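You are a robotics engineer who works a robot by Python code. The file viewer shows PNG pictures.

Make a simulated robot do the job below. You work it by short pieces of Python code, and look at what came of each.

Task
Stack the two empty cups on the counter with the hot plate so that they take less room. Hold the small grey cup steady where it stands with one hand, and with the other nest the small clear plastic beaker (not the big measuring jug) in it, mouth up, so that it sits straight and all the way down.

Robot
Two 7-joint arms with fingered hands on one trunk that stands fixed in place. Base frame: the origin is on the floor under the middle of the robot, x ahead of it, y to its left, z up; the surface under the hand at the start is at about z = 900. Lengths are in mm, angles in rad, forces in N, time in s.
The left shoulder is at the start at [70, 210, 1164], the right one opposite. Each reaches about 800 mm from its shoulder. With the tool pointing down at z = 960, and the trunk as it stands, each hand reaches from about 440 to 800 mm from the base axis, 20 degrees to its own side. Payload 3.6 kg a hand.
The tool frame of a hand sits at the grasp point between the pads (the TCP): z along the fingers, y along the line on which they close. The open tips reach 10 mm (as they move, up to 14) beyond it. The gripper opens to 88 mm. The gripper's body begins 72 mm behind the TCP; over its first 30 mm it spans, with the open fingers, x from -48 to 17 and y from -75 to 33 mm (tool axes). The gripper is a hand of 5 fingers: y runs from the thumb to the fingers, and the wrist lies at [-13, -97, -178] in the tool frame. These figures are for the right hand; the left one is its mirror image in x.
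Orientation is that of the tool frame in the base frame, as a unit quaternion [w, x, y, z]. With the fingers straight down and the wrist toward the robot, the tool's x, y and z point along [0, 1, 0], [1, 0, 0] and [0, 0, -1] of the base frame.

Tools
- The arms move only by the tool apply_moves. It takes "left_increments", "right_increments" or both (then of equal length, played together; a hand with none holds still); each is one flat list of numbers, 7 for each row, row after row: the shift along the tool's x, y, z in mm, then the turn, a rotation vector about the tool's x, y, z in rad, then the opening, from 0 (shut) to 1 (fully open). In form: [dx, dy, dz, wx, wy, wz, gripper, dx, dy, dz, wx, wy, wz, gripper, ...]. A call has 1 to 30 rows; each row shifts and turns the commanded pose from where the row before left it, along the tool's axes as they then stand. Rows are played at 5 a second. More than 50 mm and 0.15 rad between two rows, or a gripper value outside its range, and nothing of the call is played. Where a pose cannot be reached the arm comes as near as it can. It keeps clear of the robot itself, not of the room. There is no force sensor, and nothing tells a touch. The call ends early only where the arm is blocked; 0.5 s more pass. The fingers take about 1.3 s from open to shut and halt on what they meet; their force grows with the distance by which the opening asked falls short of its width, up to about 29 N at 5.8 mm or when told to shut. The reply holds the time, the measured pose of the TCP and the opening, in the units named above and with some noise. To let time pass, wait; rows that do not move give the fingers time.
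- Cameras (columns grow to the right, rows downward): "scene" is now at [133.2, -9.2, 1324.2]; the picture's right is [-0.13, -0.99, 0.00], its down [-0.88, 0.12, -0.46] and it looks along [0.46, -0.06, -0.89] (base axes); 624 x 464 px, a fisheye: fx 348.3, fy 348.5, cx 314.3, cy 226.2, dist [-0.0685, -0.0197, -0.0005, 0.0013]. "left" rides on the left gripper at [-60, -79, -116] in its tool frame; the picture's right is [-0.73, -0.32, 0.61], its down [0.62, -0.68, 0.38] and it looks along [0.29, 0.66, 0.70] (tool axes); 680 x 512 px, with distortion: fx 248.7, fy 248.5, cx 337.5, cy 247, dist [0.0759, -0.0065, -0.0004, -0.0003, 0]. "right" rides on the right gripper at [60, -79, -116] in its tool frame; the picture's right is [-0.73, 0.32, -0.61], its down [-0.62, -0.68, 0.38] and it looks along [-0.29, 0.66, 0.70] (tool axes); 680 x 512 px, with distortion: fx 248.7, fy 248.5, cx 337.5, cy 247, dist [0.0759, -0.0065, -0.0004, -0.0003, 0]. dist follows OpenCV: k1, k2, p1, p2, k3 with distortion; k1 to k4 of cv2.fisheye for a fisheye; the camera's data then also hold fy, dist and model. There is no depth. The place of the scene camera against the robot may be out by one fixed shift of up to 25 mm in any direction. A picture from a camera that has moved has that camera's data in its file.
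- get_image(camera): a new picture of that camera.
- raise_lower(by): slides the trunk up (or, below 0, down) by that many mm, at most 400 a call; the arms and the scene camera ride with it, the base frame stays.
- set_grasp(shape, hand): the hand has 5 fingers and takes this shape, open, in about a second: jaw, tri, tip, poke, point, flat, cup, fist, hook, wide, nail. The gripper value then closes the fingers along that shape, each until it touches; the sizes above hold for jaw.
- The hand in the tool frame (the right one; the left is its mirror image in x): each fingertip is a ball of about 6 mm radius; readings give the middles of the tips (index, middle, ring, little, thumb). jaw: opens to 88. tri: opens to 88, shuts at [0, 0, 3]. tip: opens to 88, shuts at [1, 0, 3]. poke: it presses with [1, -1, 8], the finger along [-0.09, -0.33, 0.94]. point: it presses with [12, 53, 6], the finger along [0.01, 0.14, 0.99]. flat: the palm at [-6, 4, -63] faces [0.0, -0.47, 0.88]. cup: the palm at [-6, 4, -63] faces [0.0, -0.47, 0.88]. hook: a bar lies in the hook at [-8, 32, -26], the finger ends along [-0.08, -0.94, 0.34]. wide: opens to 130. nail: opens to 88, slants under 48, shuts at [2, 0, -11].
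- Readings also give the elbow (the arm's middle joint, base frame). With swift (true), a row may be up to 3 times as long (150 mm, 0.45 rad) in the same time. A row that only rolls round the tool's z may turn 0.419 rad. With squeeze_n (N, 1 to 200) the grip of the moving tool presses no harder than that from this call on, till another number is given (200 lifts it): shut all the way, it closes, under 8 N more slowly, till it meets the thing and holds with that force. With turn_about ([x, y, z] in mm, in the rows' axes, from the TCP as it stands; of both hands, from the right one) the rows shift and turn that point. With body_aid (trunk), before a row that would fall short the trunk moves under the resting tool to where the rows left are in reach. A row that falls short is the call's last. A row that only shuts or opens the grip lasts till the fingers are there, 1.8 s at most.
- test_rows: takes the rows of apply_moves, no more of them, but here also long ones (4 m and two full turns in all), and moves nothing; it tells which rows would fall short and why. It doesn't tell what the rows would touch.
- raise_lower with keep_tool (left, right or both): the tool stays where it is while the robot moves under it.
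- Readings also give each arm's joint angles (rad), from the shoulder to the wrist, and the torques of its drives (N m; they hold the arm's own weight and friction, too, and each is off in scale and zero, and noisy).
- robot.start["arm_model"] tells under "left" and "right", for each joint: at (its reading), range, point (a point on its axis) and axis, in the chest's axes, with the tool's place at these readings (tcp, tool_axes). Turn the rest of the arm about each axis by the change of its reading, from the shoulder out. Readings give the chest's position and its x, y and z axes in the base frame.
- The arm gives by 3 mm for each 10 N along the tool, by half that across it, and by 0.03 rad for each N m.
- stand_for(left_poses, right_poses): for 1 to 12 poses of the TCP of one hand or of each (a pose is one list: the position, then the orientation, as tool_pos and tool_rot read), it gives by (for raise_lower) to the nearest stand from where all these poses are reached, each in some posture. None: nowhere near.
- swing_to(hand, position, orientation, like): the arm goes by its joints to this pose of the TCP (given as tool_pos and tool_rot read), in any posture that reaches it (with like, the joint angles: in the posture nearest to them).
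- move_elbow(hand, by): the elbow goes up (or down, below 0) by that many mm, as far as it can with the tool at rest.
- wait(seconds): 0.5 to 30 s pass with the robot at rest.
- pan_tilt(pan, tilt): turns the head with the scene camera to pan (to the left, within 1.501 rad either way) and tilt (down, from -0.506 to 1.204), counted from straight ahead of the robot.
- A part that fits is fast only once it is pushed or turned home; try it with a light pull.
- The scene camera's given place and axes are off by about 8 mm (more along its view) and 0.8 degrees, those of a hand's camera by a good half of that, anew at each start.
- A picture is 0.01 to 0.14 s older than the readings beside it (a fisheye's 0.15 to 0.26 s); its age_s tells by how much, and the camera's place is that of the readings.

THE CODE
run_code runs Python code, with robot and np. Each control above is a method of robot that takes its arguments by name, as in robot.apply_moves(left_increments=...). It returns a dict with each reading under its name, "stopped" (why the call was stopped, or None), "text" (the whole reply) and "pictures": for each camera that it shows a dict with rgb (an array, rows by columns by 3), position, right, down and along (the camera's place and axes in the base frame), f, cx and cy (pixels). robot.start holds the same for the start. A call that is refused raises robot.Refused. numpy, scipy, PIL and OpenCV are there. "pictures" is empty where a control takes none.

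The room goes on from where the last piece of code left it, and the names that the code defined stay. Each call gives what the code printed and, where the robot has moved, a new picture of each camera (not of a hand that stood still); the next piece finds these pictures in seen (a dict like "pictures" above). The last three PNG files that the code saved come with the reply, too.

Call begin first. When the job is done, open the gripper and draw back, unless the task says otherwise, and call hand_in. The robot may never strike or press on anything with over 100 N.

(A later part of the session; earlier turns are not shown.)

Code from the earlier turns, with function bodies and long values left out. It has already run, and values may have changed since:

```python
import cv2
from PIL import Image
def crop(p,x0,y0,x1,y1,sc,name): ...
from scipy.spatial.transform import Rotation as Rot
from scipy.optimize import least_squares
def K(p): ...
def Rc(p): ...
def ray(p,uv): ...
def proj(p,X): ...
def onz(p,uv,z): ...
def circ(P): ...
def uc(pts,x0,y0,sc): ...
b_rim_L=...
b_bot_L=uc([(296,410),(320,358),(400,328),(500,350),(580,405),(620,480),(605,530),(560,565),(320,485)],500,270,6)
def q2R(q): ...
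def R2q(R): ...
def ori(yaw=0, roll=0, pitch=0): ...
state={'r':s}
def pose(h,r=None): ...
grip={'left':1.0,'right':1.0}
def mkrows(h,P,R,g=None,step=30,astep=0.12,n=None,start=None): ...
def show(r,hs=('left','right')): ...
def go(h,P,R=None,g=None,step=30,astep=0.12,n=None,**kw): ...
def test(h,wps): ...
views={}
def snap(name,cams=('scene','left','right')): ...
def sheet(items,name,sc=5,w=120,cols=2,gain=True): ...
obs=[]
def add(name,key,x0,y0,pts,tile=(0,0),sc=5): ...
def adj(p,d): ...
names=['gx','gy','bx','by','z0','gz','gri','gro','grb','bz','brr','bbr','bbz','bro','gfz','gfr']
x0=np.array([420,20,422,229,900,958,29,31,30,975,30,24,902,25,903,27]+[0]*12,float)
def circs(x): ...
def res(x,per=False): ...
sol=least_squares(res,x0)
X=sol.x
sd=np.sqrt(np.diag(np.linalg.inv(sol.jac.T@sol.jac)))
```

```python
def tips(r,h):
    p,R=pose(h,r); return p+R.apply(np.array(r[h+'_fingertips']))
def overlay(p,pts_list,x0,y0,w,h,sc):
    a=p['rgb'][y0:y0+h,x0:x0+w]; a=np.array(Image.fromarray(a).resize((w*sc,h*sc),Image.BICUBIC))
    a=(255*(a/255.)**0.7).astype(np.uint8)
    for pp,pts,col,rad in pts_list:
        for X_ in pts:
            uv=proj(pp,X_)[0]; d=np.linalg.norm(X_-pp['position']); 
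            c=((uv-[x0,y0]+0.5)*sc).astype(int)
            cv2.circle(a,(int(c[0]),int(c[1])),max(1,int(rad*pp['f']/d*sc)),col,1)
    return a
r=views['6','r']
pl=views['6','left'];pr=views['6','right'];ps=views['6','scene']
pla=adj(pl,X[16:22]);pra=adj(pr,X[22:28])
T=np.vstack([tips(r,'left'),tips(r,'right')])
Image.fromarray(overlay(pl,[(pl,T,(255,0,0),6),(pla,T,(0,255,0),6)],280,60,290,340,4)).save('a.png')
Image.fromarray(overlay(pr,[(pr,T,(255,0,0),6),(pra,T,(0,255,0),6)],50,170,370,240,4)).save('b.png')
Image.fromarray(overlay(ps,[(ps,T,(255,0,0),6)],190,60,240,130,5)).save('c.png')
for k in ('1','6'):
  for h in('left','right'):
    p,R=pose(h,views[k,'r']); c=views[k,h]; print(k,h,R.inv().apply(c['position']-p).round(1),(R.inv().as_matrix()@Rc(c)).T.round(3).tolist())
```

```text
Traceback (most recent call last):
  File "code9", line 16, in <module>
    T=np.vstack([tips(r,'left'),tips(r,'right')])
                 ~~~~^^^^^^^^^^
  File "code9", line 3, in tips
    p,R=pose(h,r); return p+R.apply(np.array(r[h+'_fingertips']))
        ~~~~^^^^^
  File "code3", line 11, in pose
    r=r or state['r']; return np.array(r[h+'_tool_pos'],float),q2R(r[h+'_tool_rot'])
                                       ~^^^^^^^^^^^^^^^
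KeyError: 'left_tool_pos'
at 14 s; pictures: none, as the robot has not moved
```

```python
print(views['6','r'].keys())
rs=[robot.wait(seconds=0.5) for i in range(4)]
for r in rs: print(r['left_tool_pos'],r['left_tool_rot'],r['right_tool_pos'],r['right_tool_rot'],list(r['pictures']))
state['r']=r
for i in range(3):
    p=robot.get_image(camera='left')['pictures']['left']; print(p['position'],p['along'],p['right'])
p=views['6','left']; print(p['position'],p['along'],p['right'])
pl=views['6','left'];pr=views['6','right'];ps=views['6','scene']
pla=adj(pl,X[16:22]);pra=adj(pr,X[22:28])
T=np.mean([np.vstack([tips(r,'left'),tips(r,'right')]) for r in rs],0)
Image.fromarray(overlay(pl,[(pl,T,(255,0,0),6),(pla,T,(0,255,0),6)],280,60,290,340,4)).save('a.png')
Image.fromarray(overlay(pr,[(pr,T,(255,0,0),6),(pra,T,(0,255,0),6)],50,170,370,240,4)).save('b.png')
Image.fromarray(overlay(ps,[(ps,T,(255,0,0),6)],190,60,240,130,5)).save('c.png')
for h in('left','right'):
    p,R=pose(h,r); c=views['6',h]; print(h,R.inv().apply(c['position']-p).round(1),(R.inv().as_matrix()@Rc(c)).T.round(3).tolist())
```

```text
dict_keys(['stopped', 'text', 'taken', 'pictures'])
[419.5, 40.3, 1060.4] [-0.001, 0.886, 0.464, 0.001] [418.9, -111.4, 1011.4] [-0.405, 0.579, 0.579, 0.407] []
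[419.5, 40.3, 1060.5] [-0.001, 0.886, 0.464, 0.001] [418.6, -111.1, 1010.4] [-0.405, 0.579, 0.579, 0.407] []
[419.5, 40.3, 1060.5] [-0.001, 0.886, 0.464, 0.001] [418.6, -111.1, 1010.4] [-0.405, 0.579, 0.579, 0.407] []
[419.5, 40.3, 1060.5] [-0.001, 0.886, 0.464, 0.001] [418.6, -111.1, 1010.4] [-0.405, 0.579, 0.579, 0.407] []
[ 321.3   35.2 1176.8] [ 0.7037 -0.1336 -0.6978] [-0.6803 -0.4098 -0.6076]
[ 321.3   35.2 1176.8] [ 0.7037 -0.1336 -0.6978] [-0.6803 -0.4098 -0.6076]
[ 321.3   35.2 1176.8] [ 0.7037 -0.1336 -0.6978] [-0.6803 -0.4098 -0.6076]
[ 321.1   35.2 1176.9] [ 0.7039 -0.1333 -0.6977] [-0.6801 -0.4099 -0.6079]
left [ -59.9  -78.1 -116.5] [[-0.726, -0.325, 0.606], [0.624, -0.682, 0.381], [0.289, 0.655, 0.698]]
right [  60.1  -79.2 -116.5] [[-0.727, 0.324, -0.606], [-0.624, -0.68, 0.385], [-0.288, 0.658, 0.696]]
at 16 s; pictures: scene, a.png, b.png, c.png
```

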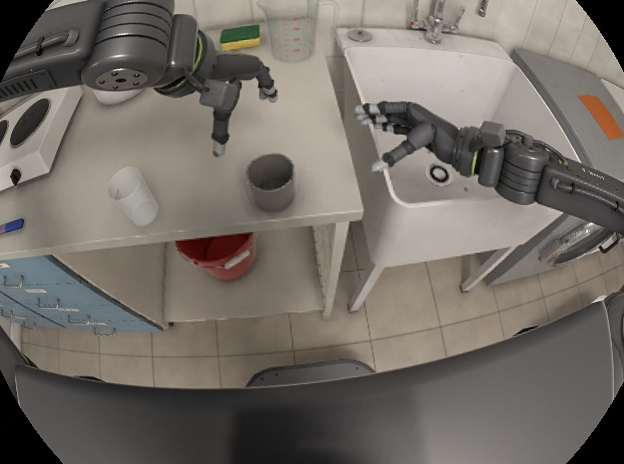

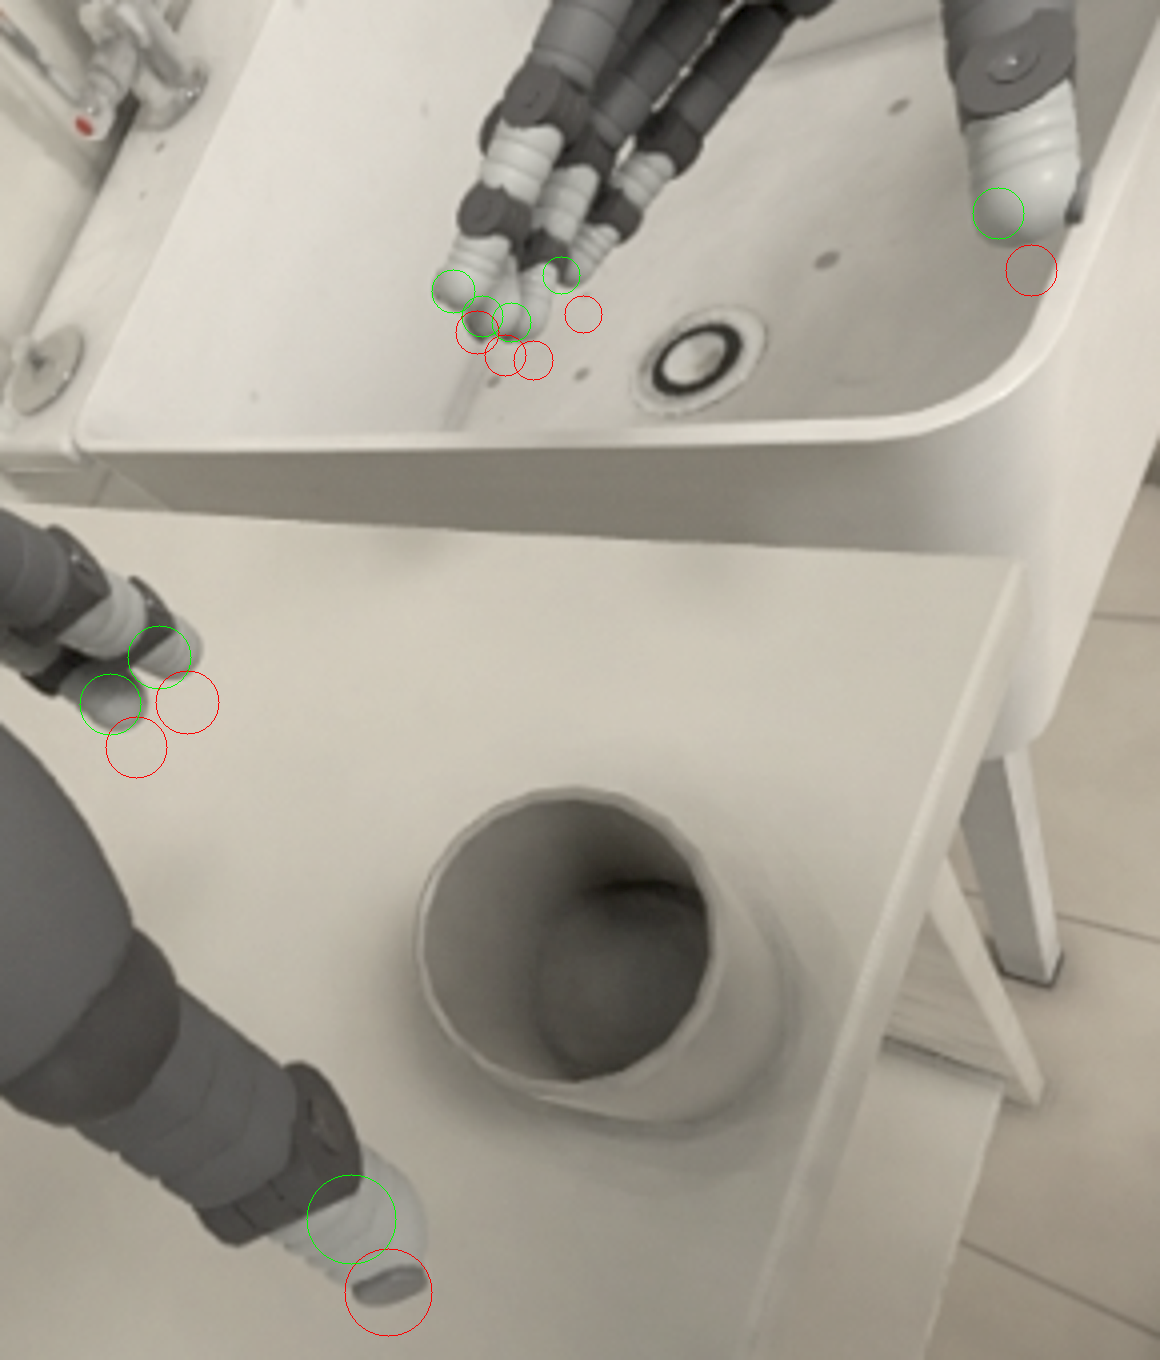

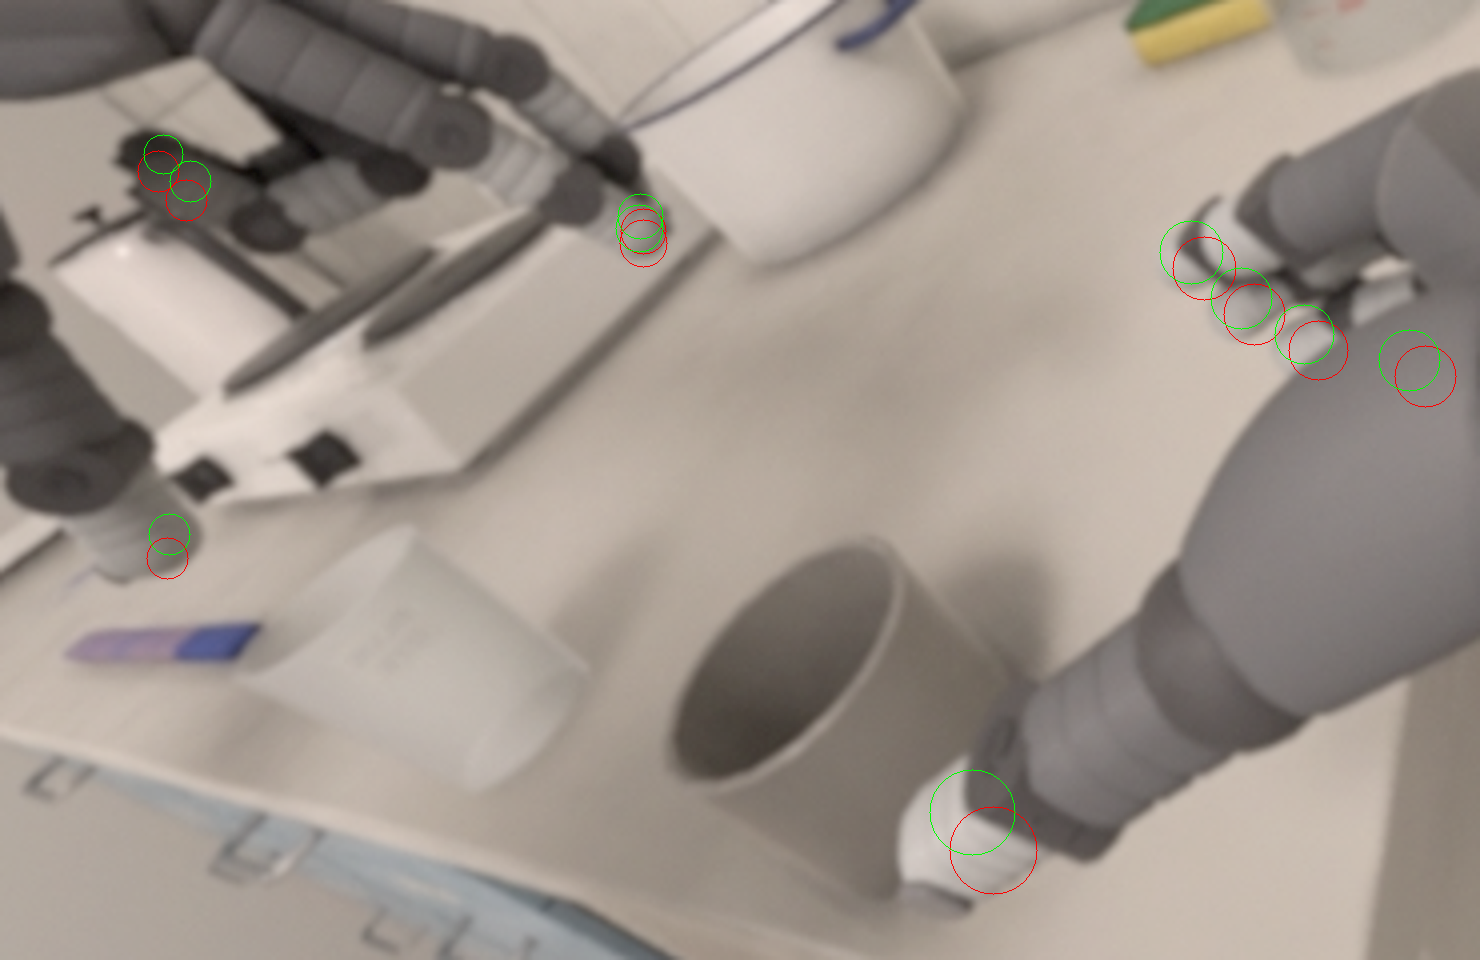

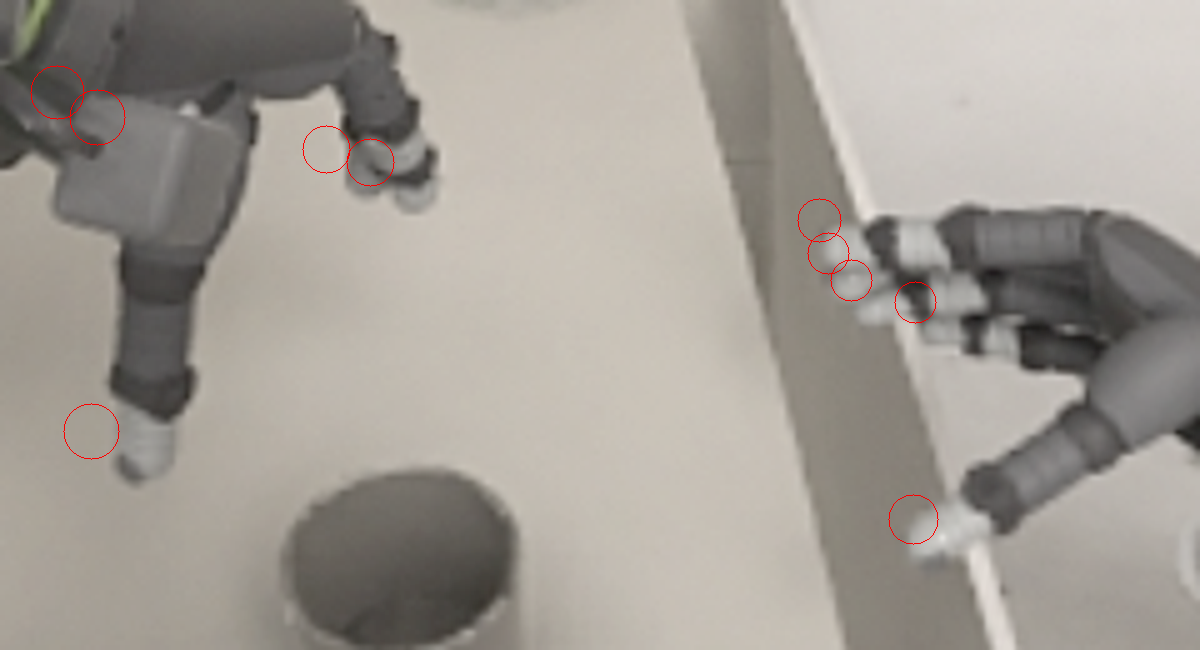

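```python
tobs=[(('6','left'),T[i],uc([uv],280,60,4)[0],sg) for i,uv,sg in [(0,(173,650),1.5),(1,(116,700),1.5),(5,(458,287),1.5),(6,(486,318),2),(7,(522,320),2),(8,(572,270),2),(9,(1005,213),3)]]
tobs+=[(('6','right'),T[i],uc([uv],50,170,4)[0],sg) for i,uv,sg in [(5,(1200,250),1.5),(6,(1248,303),1.5),(7,(1308,340),2),(0,(630,230),2),(4,(178,540),3)]]
keys=sorted({k for _,k,_ in obs})
def cam(x,key):
    d=(x[16:22] if key[1]=='left' else x[22:28]).copy()
    i=keys.index(key); return adj(views[key],d+x[28+6*i:34+6*i])
def res2(x,per=False):
    C=circs(x); out=[]; cs={k:cam(x,k) for k in keys}
    for n,key,uv in obs:
        cx,cy,z,r=C[n]; P=onz(cs[key],uv,z)
        e=(np.hypot(P[:,0]-cx,P[:,1]-cy)-r)/(0.5 if n in('gi','br') else 1.0)
        out.append(e)
        if per: print(n,key,e.mean().round(2),e.std().round(2))
    for key,P,uv,sg in tobs:
        e=(proj(cs[key],P)[0]-uv)/sg; out.append(e)
        if per: print(key,e.round(1))
    out.append(x[16:28]/np.array(([3]*3+[0.35]*3)*2))
    out.append(x[28:]/np.array(([0.5]*3+[0.15]*3)*len(keys)))
    return np.concatenate(out)
sol=least_squares(res2,np.r_[X[:28],np.zeros(6*len(keys))]); X=sol.x
sd=np.sqrt(np.diag(np.linalg.inv(sol.jac.T@sol.jac)))
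for n,a,b in zip(names,X,sd): print(n,round(a,1),'+-',round(b,1))
print(X[16:28].round(2)); print(keys); print(X[28:].reshape(-1,6).round(2)); res2(X,True);
CAL={'left':X[16:22].copy(),'right':X[22:28].copy()}
```

```text
gx 414.1 +- 0.6
gy 20.6 +- 0.5
bx 412.6 +- 0.9
by 234.9 +- 0.8
z0 905.8 +- 1.1
gz 962.5 +- 0.7
gri 30.6 +- 0.1
gro 33.6 +- 0.2
grb 31.7 +- 0.3
bz 987.8 +- 0.8
brr 28.8 +- 0.1
bbr 23.6 +- 0.3
bbz 906.0 +- 1.2
bro 25.4 +- 0.5
gfz 903.9 +- 3.4
gfr 28.9 +- 1.1
[ 2.64  7.56  0.45 -0.22  0.13  0.35  4.    2.65 -1.35  0.31 -0.47 -0.23]
[('0', 'left'), ('1', 'left'), ('1', 'right'), ('2', 'right'), ('4', 'left'), ('5', 'left'), ('6', 'left'), ('6', 'right')]
[[ 0.16 -0.07  0.11  0.03  0.03 -0.04]
 [-0.06  0.01  0.23  0.02 -0.    0.01]
 [ 0.01 -0.29 -0.24  0.04 -0.01  0.02]
 [ 0.52  0.09  0.07  0.07  0.04 -0.07]
 [ 0.43  0.34  0.04 -0.05  0.03  0.06]
 [-0.62 -0.48 -0.36  0.09 -0.15  0.06]
 [ 0.16  0.42 -0.01 -0.14  0.11 -0.03]
 [-0.42  0.26  0.13 -0.06 -0.12  0.01]]
gi ('1', 'left') -0.22 0.7
gi ('4', 'left') -0.07 1.09
gi ('5', 'left') -0.05 0.63
gi ('6', 'left') 0.37 0.62
go ('1', 'left') 0.26 0.63
go ('5', 'left') -0.08 0.27
go ('6', 'left') -0.27 0.54
gi ('1', 'right') -0.25 0.5
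gi ('2', 'right') 0.14 0.68
gi ('6', 'right') 0.13 0.43
gb ('1', 'left') 0.58 0.83
gb ('5', 'left') -0.04 0.63
gb ('6', 'left') 0.13 0.31
gb ('1', 'right') -0.77 0.9
gb ('2', 'right') -0.0 0.2
gf ('6', 'left') 0.0 0.37
br ('1', 'left') 0.25 0.31
br ('4', 'left') 0.21 0.35
br ('5', 'left') -0.21 0.26
br ('2', 'right') -0.65 1.75
bb ('1', 'left') 0.09 0.25
bb ('4', 'left') 0.06 0.33
bb ('5', 'left') -0.08 0.54
bb ('2', 'right') -0.02 1.58
bo ('1', 'left') -0.22 0.42
bo ('4', 'left') 0.56 0.4
bo ('2', 'right') -0.45 0.72
br ('0', 'left') 0.32 0.52
bb ('0', 'left') -0.06 0.3
('6', 'left') [-1.1  0.4]
('6', 'left') [ 0.  -0.2]
('6', 'left') [0.3 0. ]
('6', 'left') [ 0.2 -0.8]
('6', 'left') [-0.7 -0.2]
('6', 'left') [-0.7  0.3]
('6', 'left') [ 0.4 -0.5]
('6', 'right') [-1.   1.2]
('6', 'right') [-0.5  0.1]
('6', 'right') [ 0.1 -0. ]
('6', 'right') [1.6 0.4]
('6', 'right') [-0.4 -0. ]
at 16 s; pictures: none, as the robot has not moved
```

```python
G=np.array([414.1,20.6]);B=np.array([412.6,234.9])
go('left',[B[0],B[1],1060],ori(-35))
go('right',[G[0],-60,965],ori(0,70),step=20)
go('right',[G[0],-30,955],ori(0,70),step=10)
```

```text
t 18.4 stopped None
left [ 412.5  234.3 1060. ] err [-0.1 -0.6  0. ] [0.1 0.1 0. ] w 86.0 q [-0.552, 1.777, 0.763, 2.321, 1.641, -0.979, 0.33] elb [131.2, 508.3, 1223.4]
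t 19.7 stopped None
right [413.1 -58.7 965.1] err [-1.   1.3  0.1] [ 0.1 -0.1 -0.1] w 87.8 q [0.873, 1.183, -1.414, 2.337, -0.154, -0.297, 2.609] elb [185.1, -483.7, 1076.5]
t 21.1 stopped None
right [413.  -29.5 955.2] err [-1.1  0.5  0.2] [ 0.1 -0.1 -0.1] w 87.8 q [0.855, 1.073, -1.424, 2.318, -0.159, -0.386, 2.574] elb [200.8, -467.3, 1059.6]
at 21 s; pictures: scene, right, left
```

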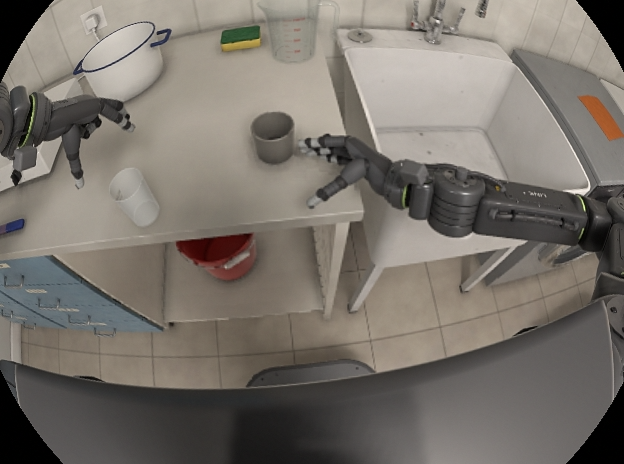

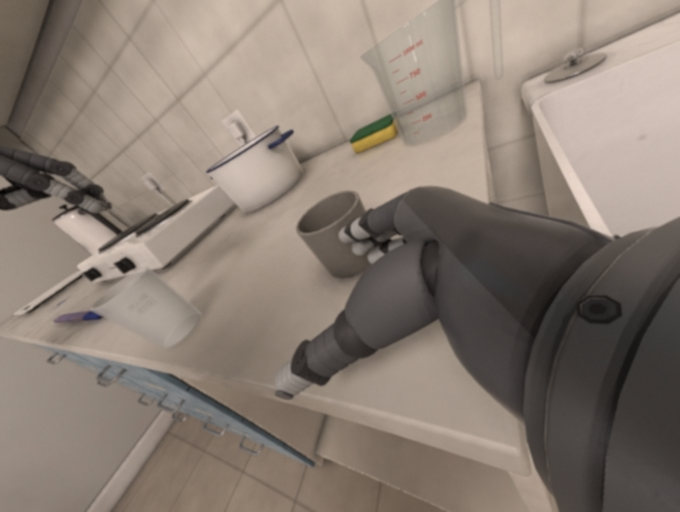

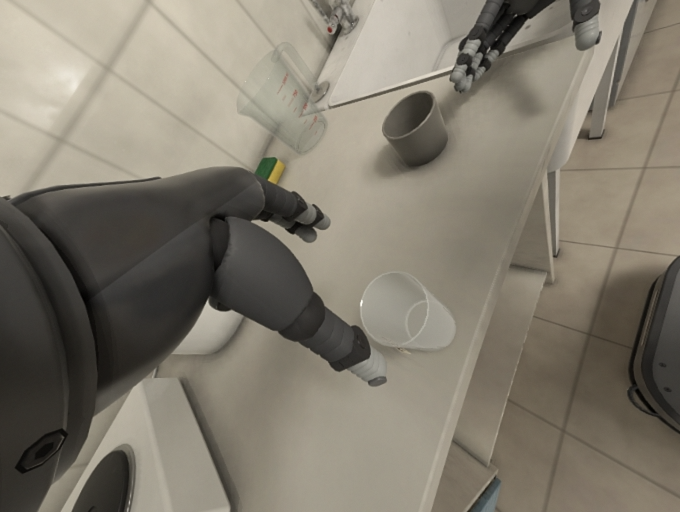

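```python
snap('7a')
r=robot.wait(seconds=2); show(r)
snap('7')
for c in ('scene','left'):
    d=np.abs(cv2.GaussianBlur(views['7a',c]['rgb'].astype(float),(0,0),1.5)-cv2.GaussianBlur(views['7',c]['rgb'].astype(float),(0,0),1.5)).mean(2); print(c,d.max())
sheet([(('7','left'),360,70),(('7','right'),275,175),(('7','scene'),215,85),(('7','left'),350,255)],'a.png')
a=views['6','scene']['rgb'];b=views['7','scene']['rgb']
Image.fromarray(np.vstack([a[:260],b[:260]])).resize((1248,1040),Image.BICUBIC).save('b.png')
```

```text
t 23.1 stopped None
left [ 412.8  234.6 1060.4] err [ 0.2 -0.3  0.4] [0.2 0.2 0.2] w 86.0 q [-0.555, 1.778, 0.761, 2.323, 1.634, -0.976, 0.333] elb [130.9, 507.5, 1225.2]
right [413.2 -29.5 955.2] err [-0.9  0.5  0.2] [ 0.1 -0.1 -0.1] w 87.8 q [0.855, 1.073, -1.424, 2.318, -0.157, -0.386, 2.574] elb [200.8, -467.3, 1059.6]
scene 30.71580096205716
left 40.19268084662247
at 23 s; pictures: scene, a.png, b.png
```

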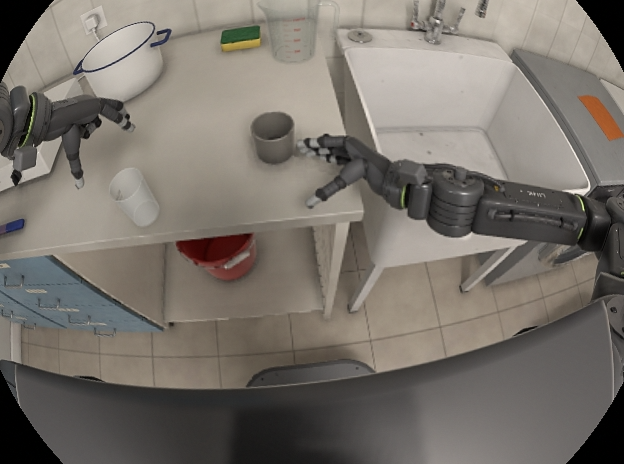

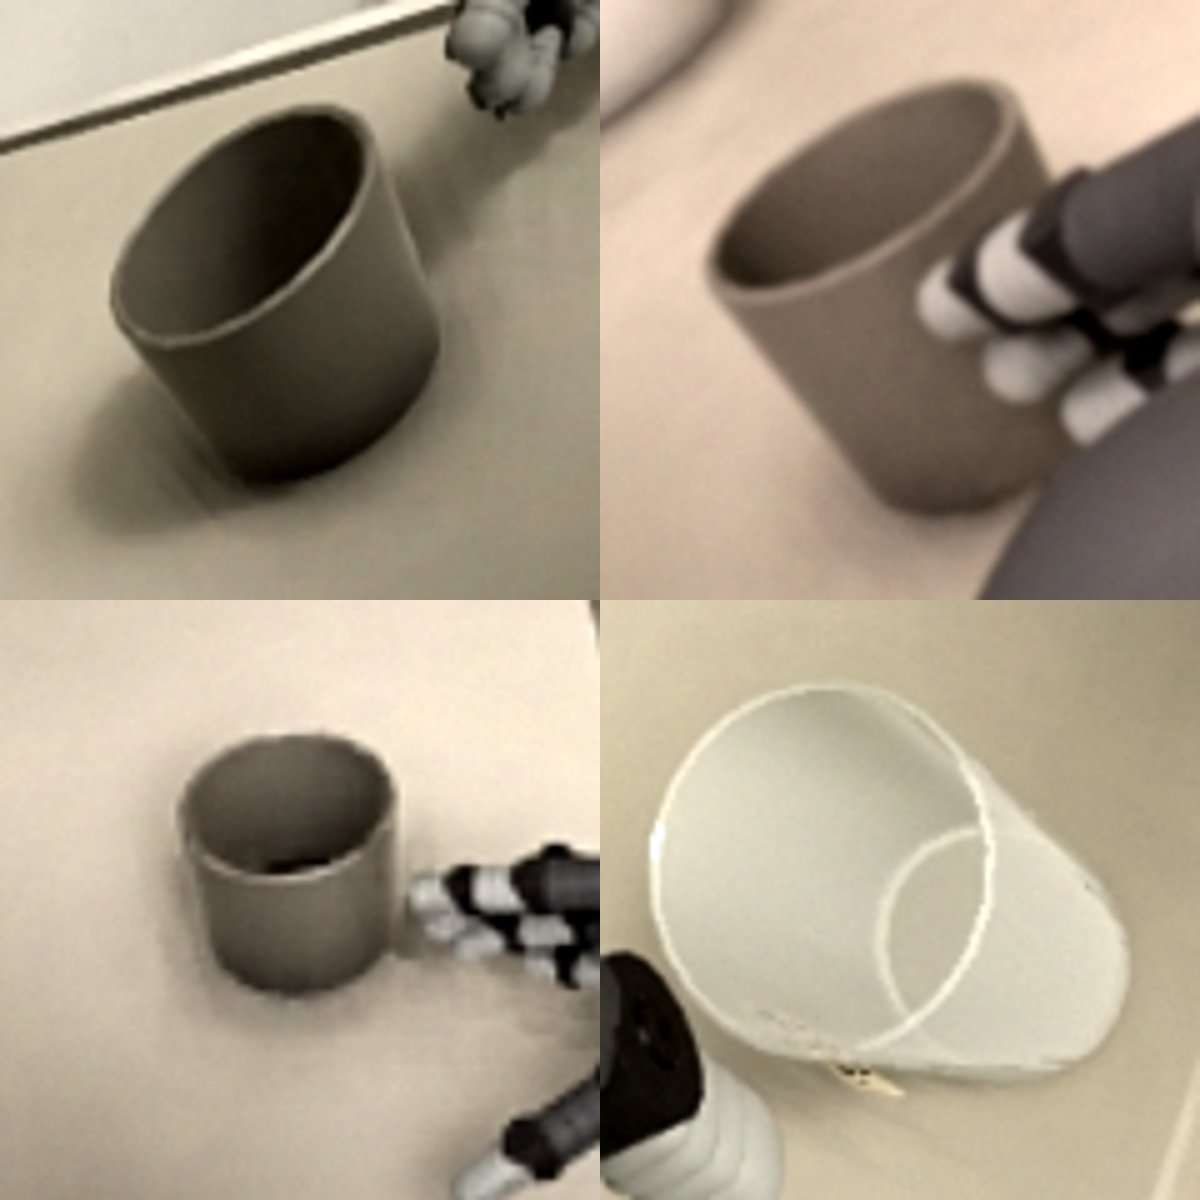

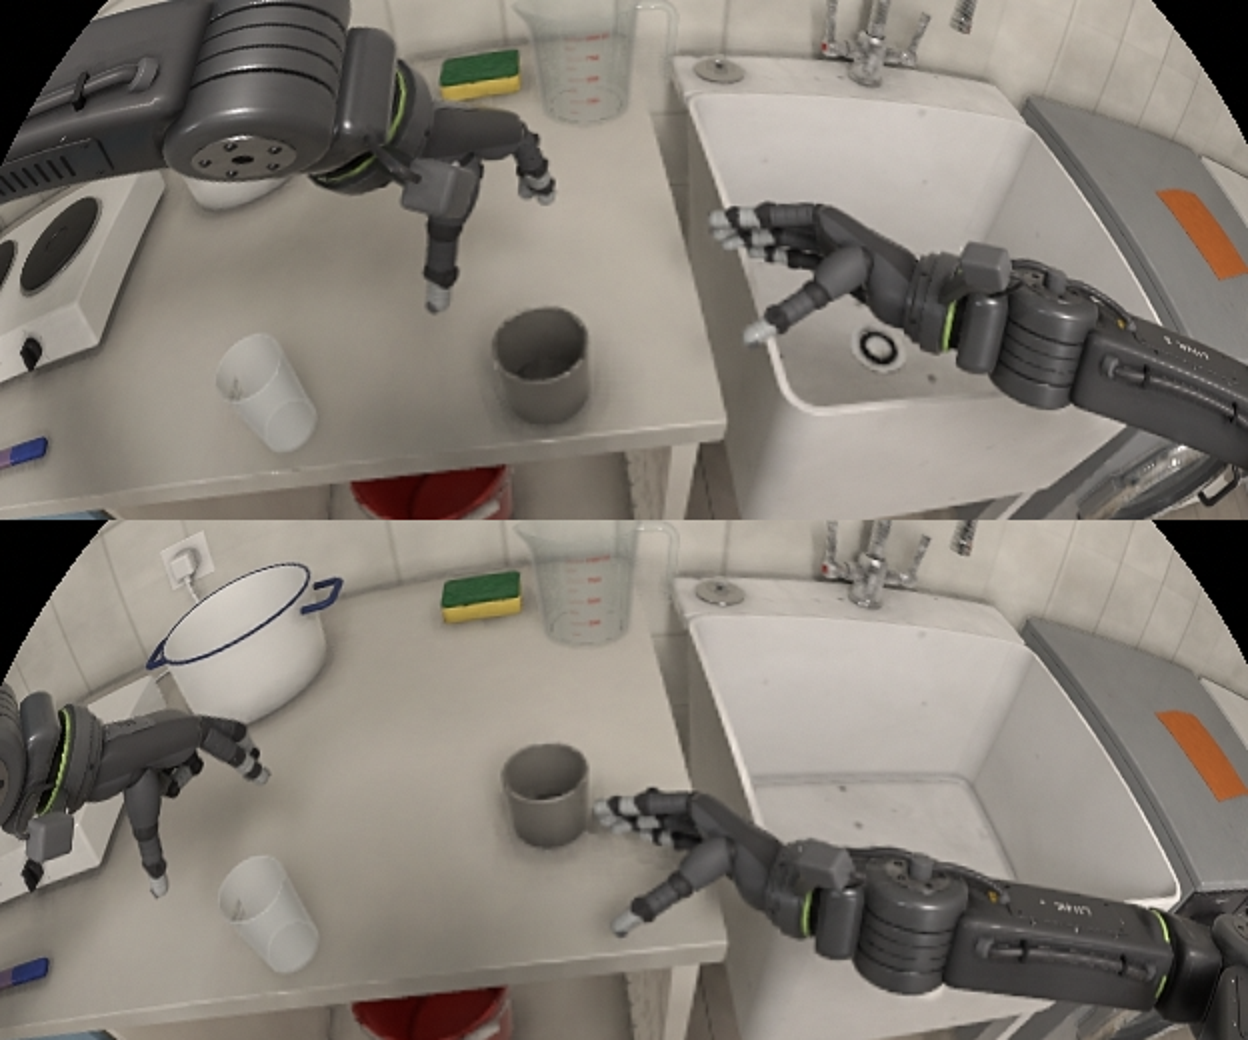

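```python
def C_(key): return adj(views[key],CAL[key[1]])
def t_(pts,x0,y0,tile=(0,0),sc=5): return uc(np.array(pts,float)-np.array(tile)*600,x0,y0,sc)
gl=t_([(122,295),(135,252),(185,185),(250,130),(310,112),(350,122),(364,160),(350,215),(305,275),(240,320),(175,337),(135,326)],360,70)
gr=t_([(718,268),(740,222),(810,155),(890,108),(960,90),(995,105),(995,140),(955,195),(880,250),(800,284),(745,288)],275,175,(1,0))
bl=t_([(655,860),(675,780),(735,715),(820,686),(900,700),(960,755),(989,840),(978,930),(935,1000),(880,1042),(700,990),(668,935)],350,255,(1,1))
for z in (960,962.5,965): print(z,circ(onz(C_(('7','left')),gl,z)),circ(onz(C_(('7','right')),gr,z)))
print(circ(onz(C_(('7','left')),bl,987.8)))
gb_l=t_([(240,478),(290,484),(350,462),(405,415),(436,360)],360,70); gb_r=t_([(890,500),(940,516),(1000,503),(1045,478)],275,175,(1,0))
for z in (900,903,906):
    print(z,np.linalg.norm(onz(C_(('7','left')),gb_l,z)[:,:2]-circ(onz(C_(('7','left')),gl,962.5))[0],axis=1).round(1),np.linalg.norm(onz(C_(('7','right')),gb_r,z)[:,:2]-circ(onz(C_(('7','left')),gl,962.5))[0],axis=1).round(1))
```

```text
960 (array([506.3,  10.9]), np.float64(30.8), np.float64(0.74)) (array([508.9,  15.3]), np.float64(30.1), np.float64(0.5))
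962.5 (array([504. ,  13.5]), np.float64(30.5), np.float64(0.73)) (array([504. ,  11.5]), np.float64(29.3), np.float64(0.49))
965 (array([501.7,  16.2]), np.float64(30.1), np.float64(0.72)) (array([499. ,   7.7]), np.float64(28.4), np.float64(0.47))
(array([412.6, 233.8]), np.float64(28.8), np.float64(0.34))
900 [30.7 28.3 26.7 26.3 28. ] [27.8 25.8 24.8 24.5]
903 [31.4 30.5 29.6 28.8 29.2] [28.  28.3 28.5 28.3]
906 [32.4 32.8 32.6 31.5 30.7] [28.9 31.2 32.2 32.2]
at 23 s; pictures: none, as the robot has not moved
```

```python
G=np.array([504.0,12.5])
go('right',[414,-65,965],ori(0,70),step=20)
go('right',[G[0]+1,-65,965],ori(0,70),step=20)
go('right',[G[0]+1,-38,956],ori(0,70),step=10)
go('left',[500,90,1070],ori(-35))
snap('8')
th=np.linspace(0,2*np.pi,24,endpoint=False)
def ring(c,z,r): return np.c_[c[0]+r*np.cos(th),c[1]+r*np.sin(th),np.full(len(th),z)]
def ov(key,x0,y0,w,h,sc,extra=[]):
    p=C_(key); return overlay(p,[(p,ring(G,962.5,30.6),(255,0,0),0),(p,ring(G,905.8,31.7),(0,255,0),0)]+[(p,e,c,rr) for e,c,rr in extra],x0,y0,w,h,sc)
Image.fromarray(ov(('8','left'),330,130,240,240,4)).save('a.png')
Image.fromarray(ov(('8','right'),200,190,240,240,4)).save('b.png')
```

```text
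t 24.1 stopped None
right [413.4 -63.7 965.7] err [-0.6  1.3  0.7] [ 0.1 -0.1 -0.1] w 87.8 q [0.846, 1.203, -1.384, 2.335, -0.136, -0.276, 2.588] elb [176.6, -483.8, 1078.0]
t 25.7 stopped None
right [504.4 -64.6 964.9] err [-0.6  0.4 -0.1] [ 0.1 -0.1 -0.1] w 87.8 q [1.114, 1.042, -1.532, 2.018, 0.093, -0.126, 2.492] elb [233.1, -459.0, 1086.9]
t 27.0 stopped None
right [503.9 -38.1 956.3] err [-1.1 -0.1  0.3] [ 0.1 -0.1 -0.1] w 87.8 q [1.105, 0.967, -1.538, 2.012, 0.005, -0.197, 2.569] elb [248.6, -446.2, 1074.1]
t 28.7 stopped None
left [ 501.9   90.2 1069.2] err [ 1.9  0.2 -0.8] [0.3 0.3 0.2] w 86.0 q [-0.822, 2.449, 0.941, 2.011, 1.637, -0.724, 0.688] elb [267.4, 383.9, 1321.8]
at 29 s; pictures: scene, right, left, a.png, b.png
```

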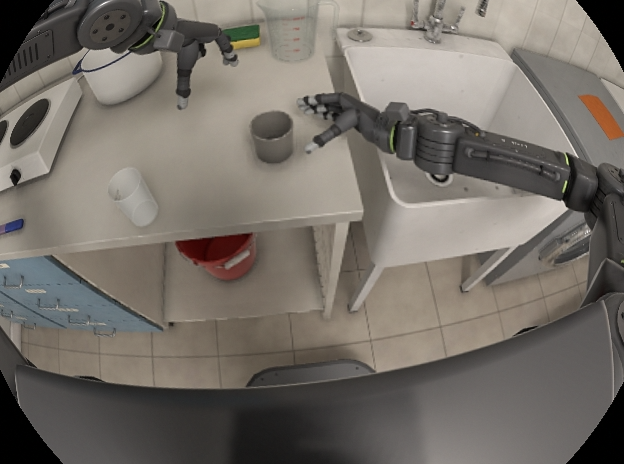

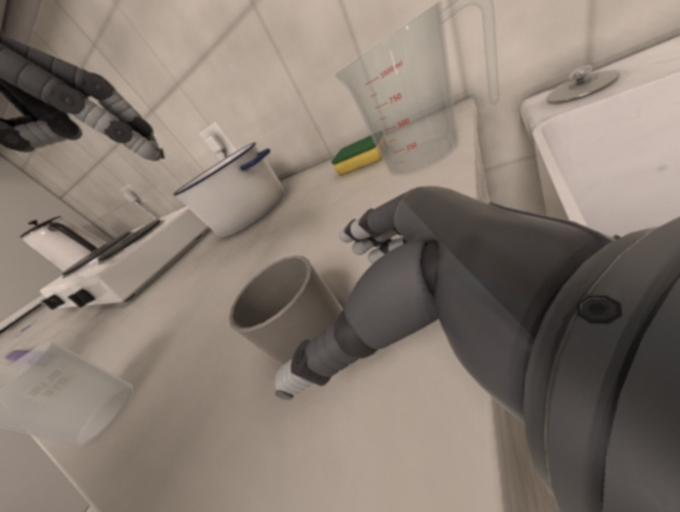

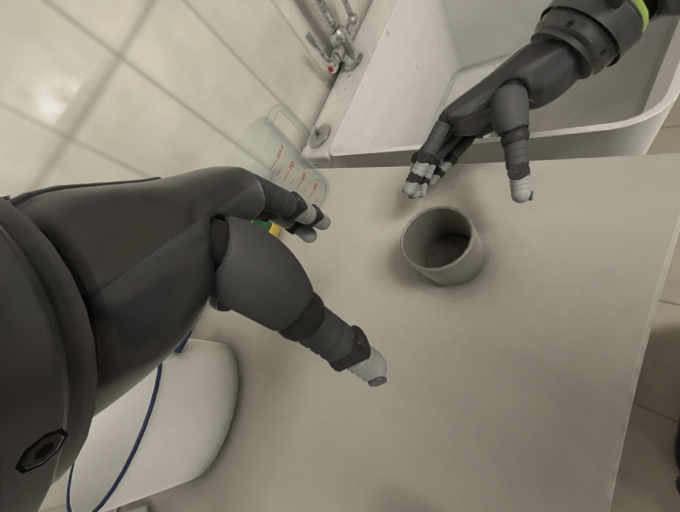

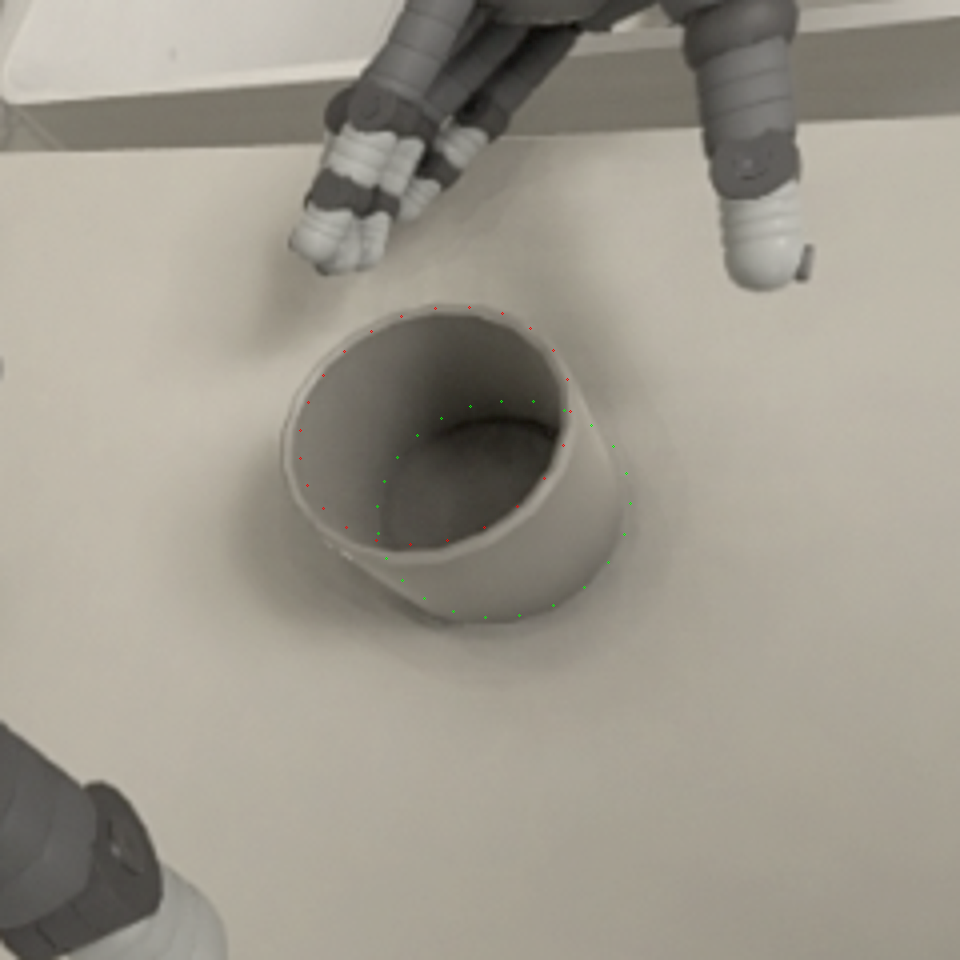

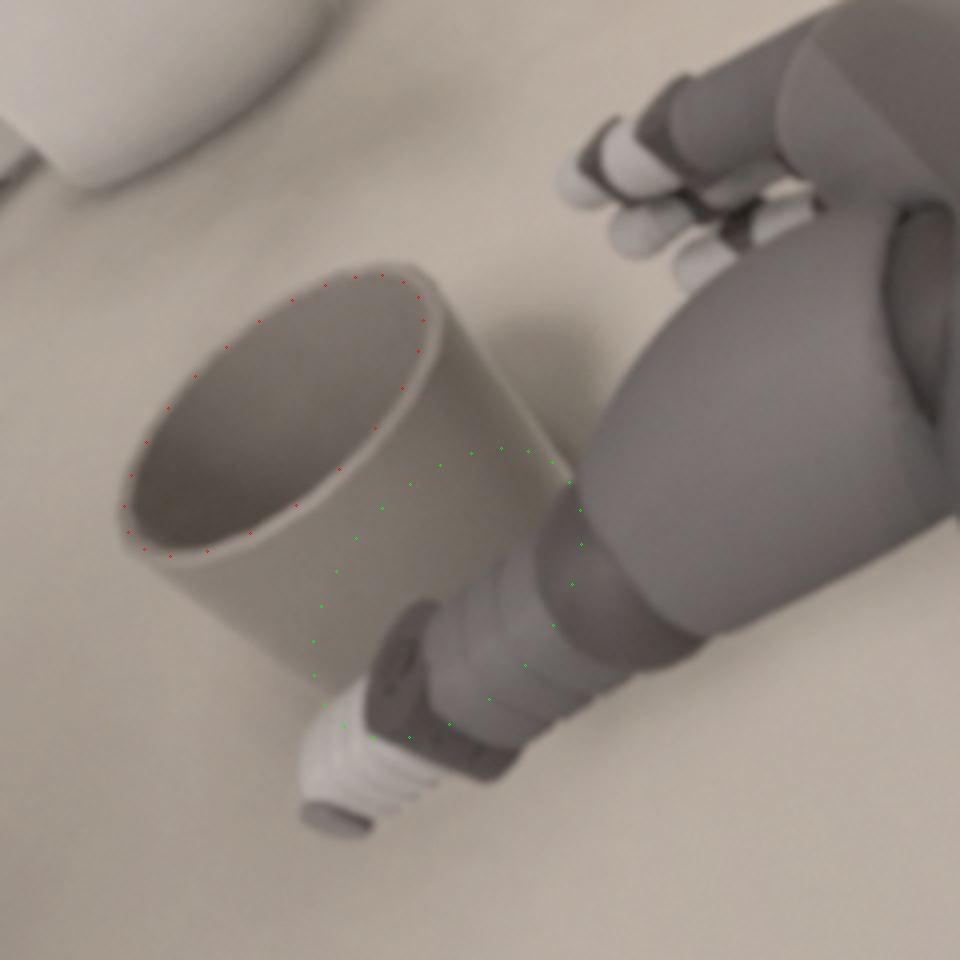

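```python
G=np.array([505.3,13.0])
go('right',[G[0]+1,-15,951],ori(0,70),step=8)
go('right',[G[0]+1,13,948],ori(0,70),step=7)
snap('9')
T9=tips(state['r'],'right'); print(T9.round(1))
Image.fromarray(ov(('9','left'),330,110,240,240,4,[(T9,(0,0,255),6)])).save('a.png')
Image.fromarray(ov(('9','right'),220,170,240,240,4)).save('b.png')
```

```text
t 29.8 stopped None
right [505.6 -14.5 951.9] err [-0.7  0.5  0.9] [ 0.1 -0.1 -0.1] w 87.8 q [1.077, 0.897, -1.52, 1.995, -0.002, -0.25, 2.555] elb [260.7, -431.6, 1063.3]
t 31.1 stopped None
right [505.3  12.3 948.8] err [-1.  -0.7  0.8] [ 0.1 -0.1 -0.1] w 87.8 q [1.063, 0.815, -1.511, 1.977, -0.002, -0.314, 2.539] elb [273.5, -413.4, 1054.3]
[[554.5  16.1 952.9]
 [555.2  12.2 939.7]
 [556.2   4.4 927.5]
 [553.3 -14.3 920.2]
 [455.   13.8 948.2]]
at 31 s; pictures: scene, right, a.png, b.png
```

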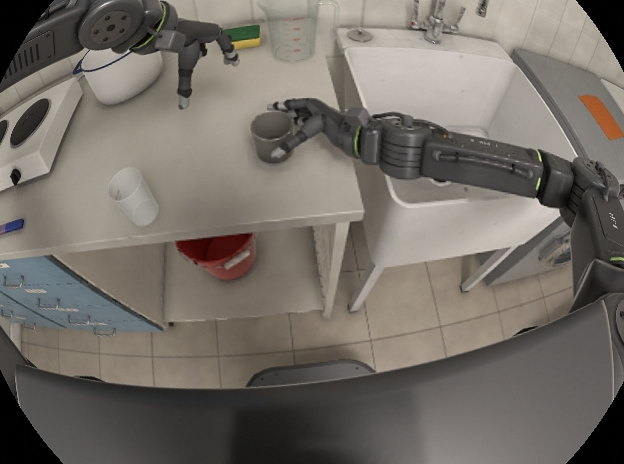

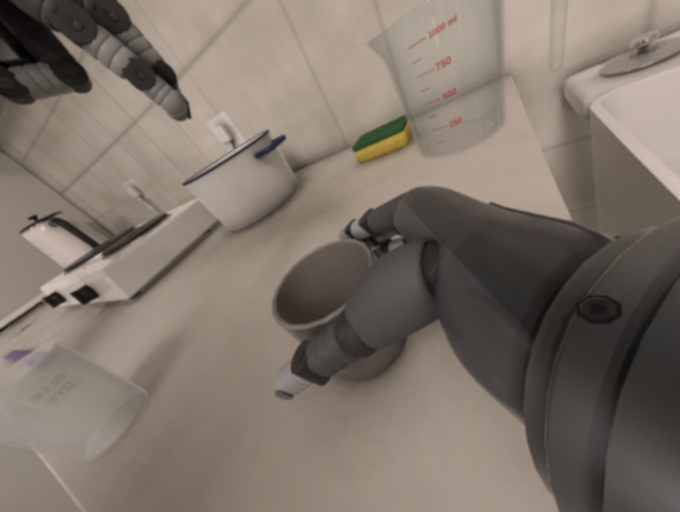

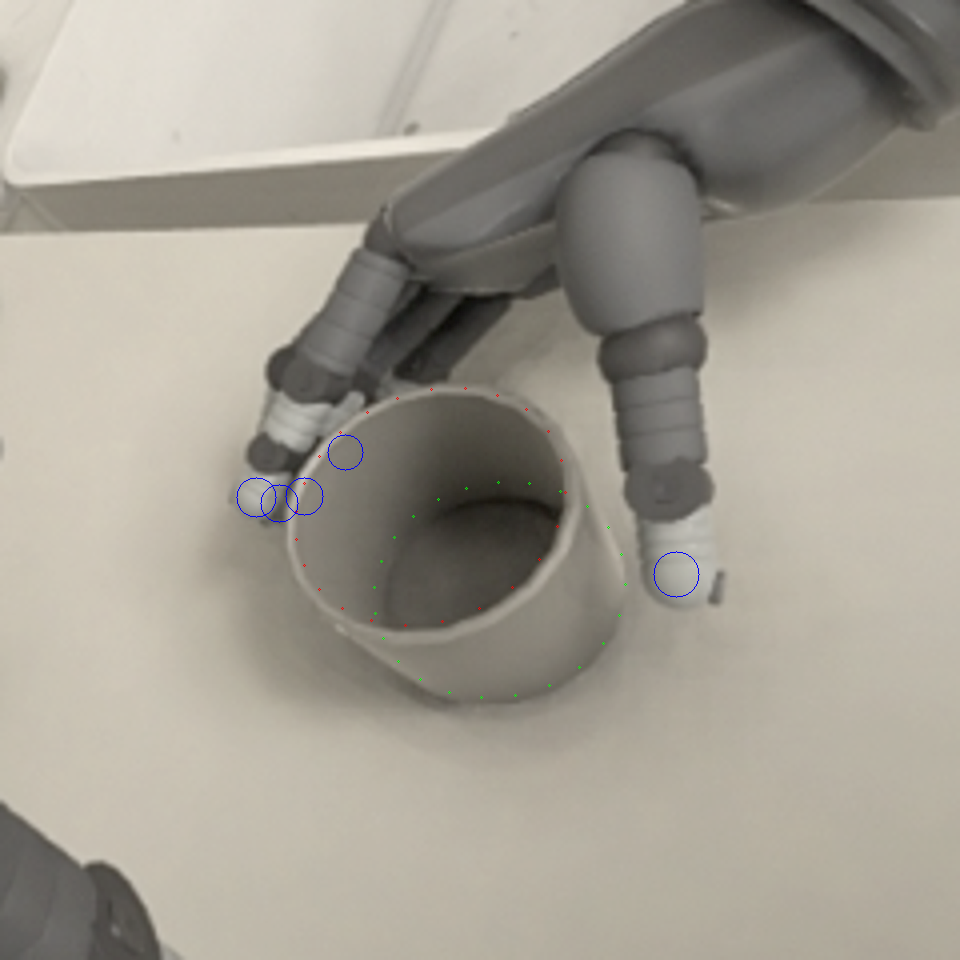

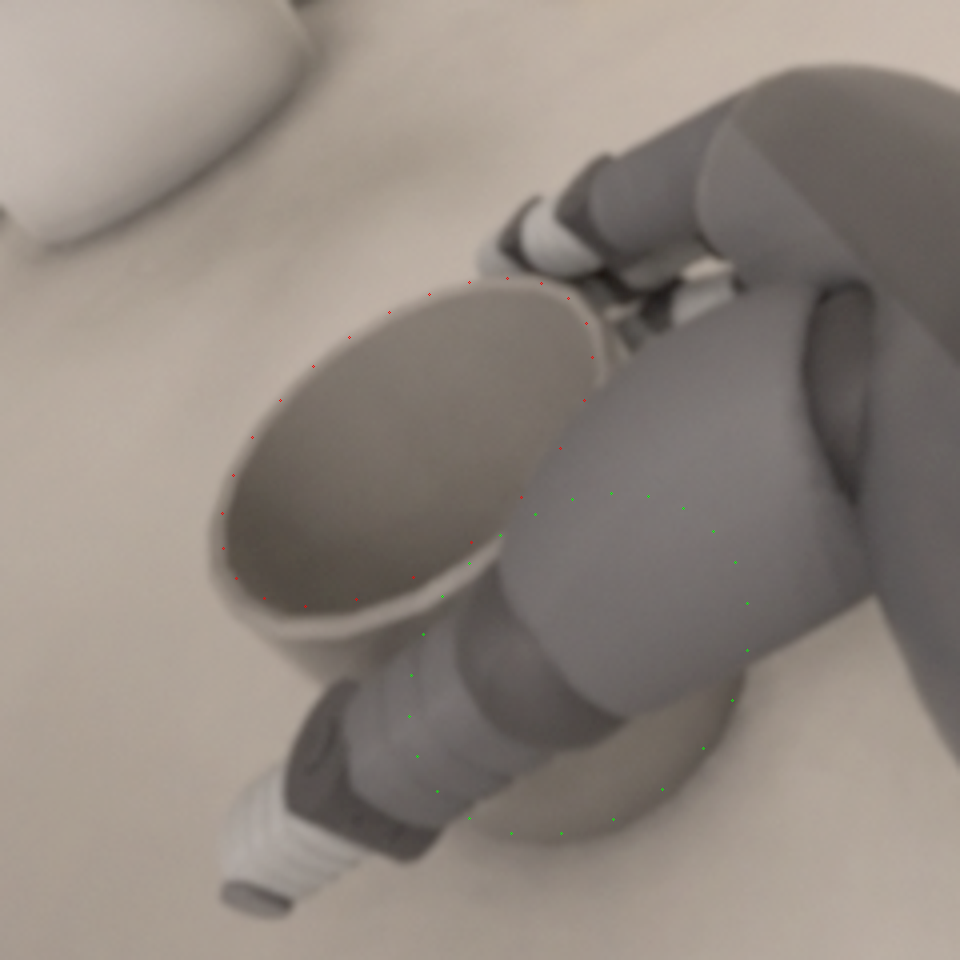

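```python
go('right',[505.8,15.5,947.5],ori(0,70))
r=robot.apply_moves(right_increments=[0,0,0,0,0,0,0.0],squeeze_n=7); grip['right']=0.0; show(r,('right',))
r=robot.wait(seconds=1); show(r,('right',)); print(r['right_fingertips'])
snap('10')
T9=tips(state['r'],'right'); print(T9.round(1))
Image.fromarray(ov(('10','left'),330,110,240,240,4,[(T9,(0,0,255),6)])).save('a.png')
Image.fromarray(ov(('10','right'),220,170,240,240,4)).save('b.png')
```

```text
t 31.7 stopped None
right [504.5  16.2 948.8] err [-1.3  0.7  1.3] [ 0.1 -0.1 -0.1] w 87.8 q [1.058, 0.806, -1.508, 1.977, -0.003, -0.321, 2.538] elb [273.1, -409.3, 1048.4]
t 33.4 stopped None
right [504.4  16.  948.9] err [-1.4  0.5  1.4] [ 0.1 -0.1 -0.1] w 60.1 q [1.058, 0.806, -1.508, 1.977, -0.003, -0.321, 2.538] elb [273.1, -409.3, 1048.4]
t 34.4 stopped None
right [504.4  16.  948.9] err [-1.4  0.5  1.4] [ 0.1 -0.1 -0.1] w 60.0 q [1.058, 0.806, -1.508, 1.977, -0.003, -0.321, 2.538] elb [273.1, -409.3, 1048.4]
[[5.2, 36.0, 2.6], [-8.7, 37.1, 3.0], [-22.8, 35.8, 0.1], [-36.2, 33.9, -10.8], [0.7, -37.0, 2.3]]
[[540.4  20.2 953. ]
 [541.5  15.8 939.8]
 [540.2   8.3 927.5]
 [538.3  -6.5 918.6]
 [467.4  18.5 948.7]]
at 34 s; pictures: scene, right, a.png, b.png
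```

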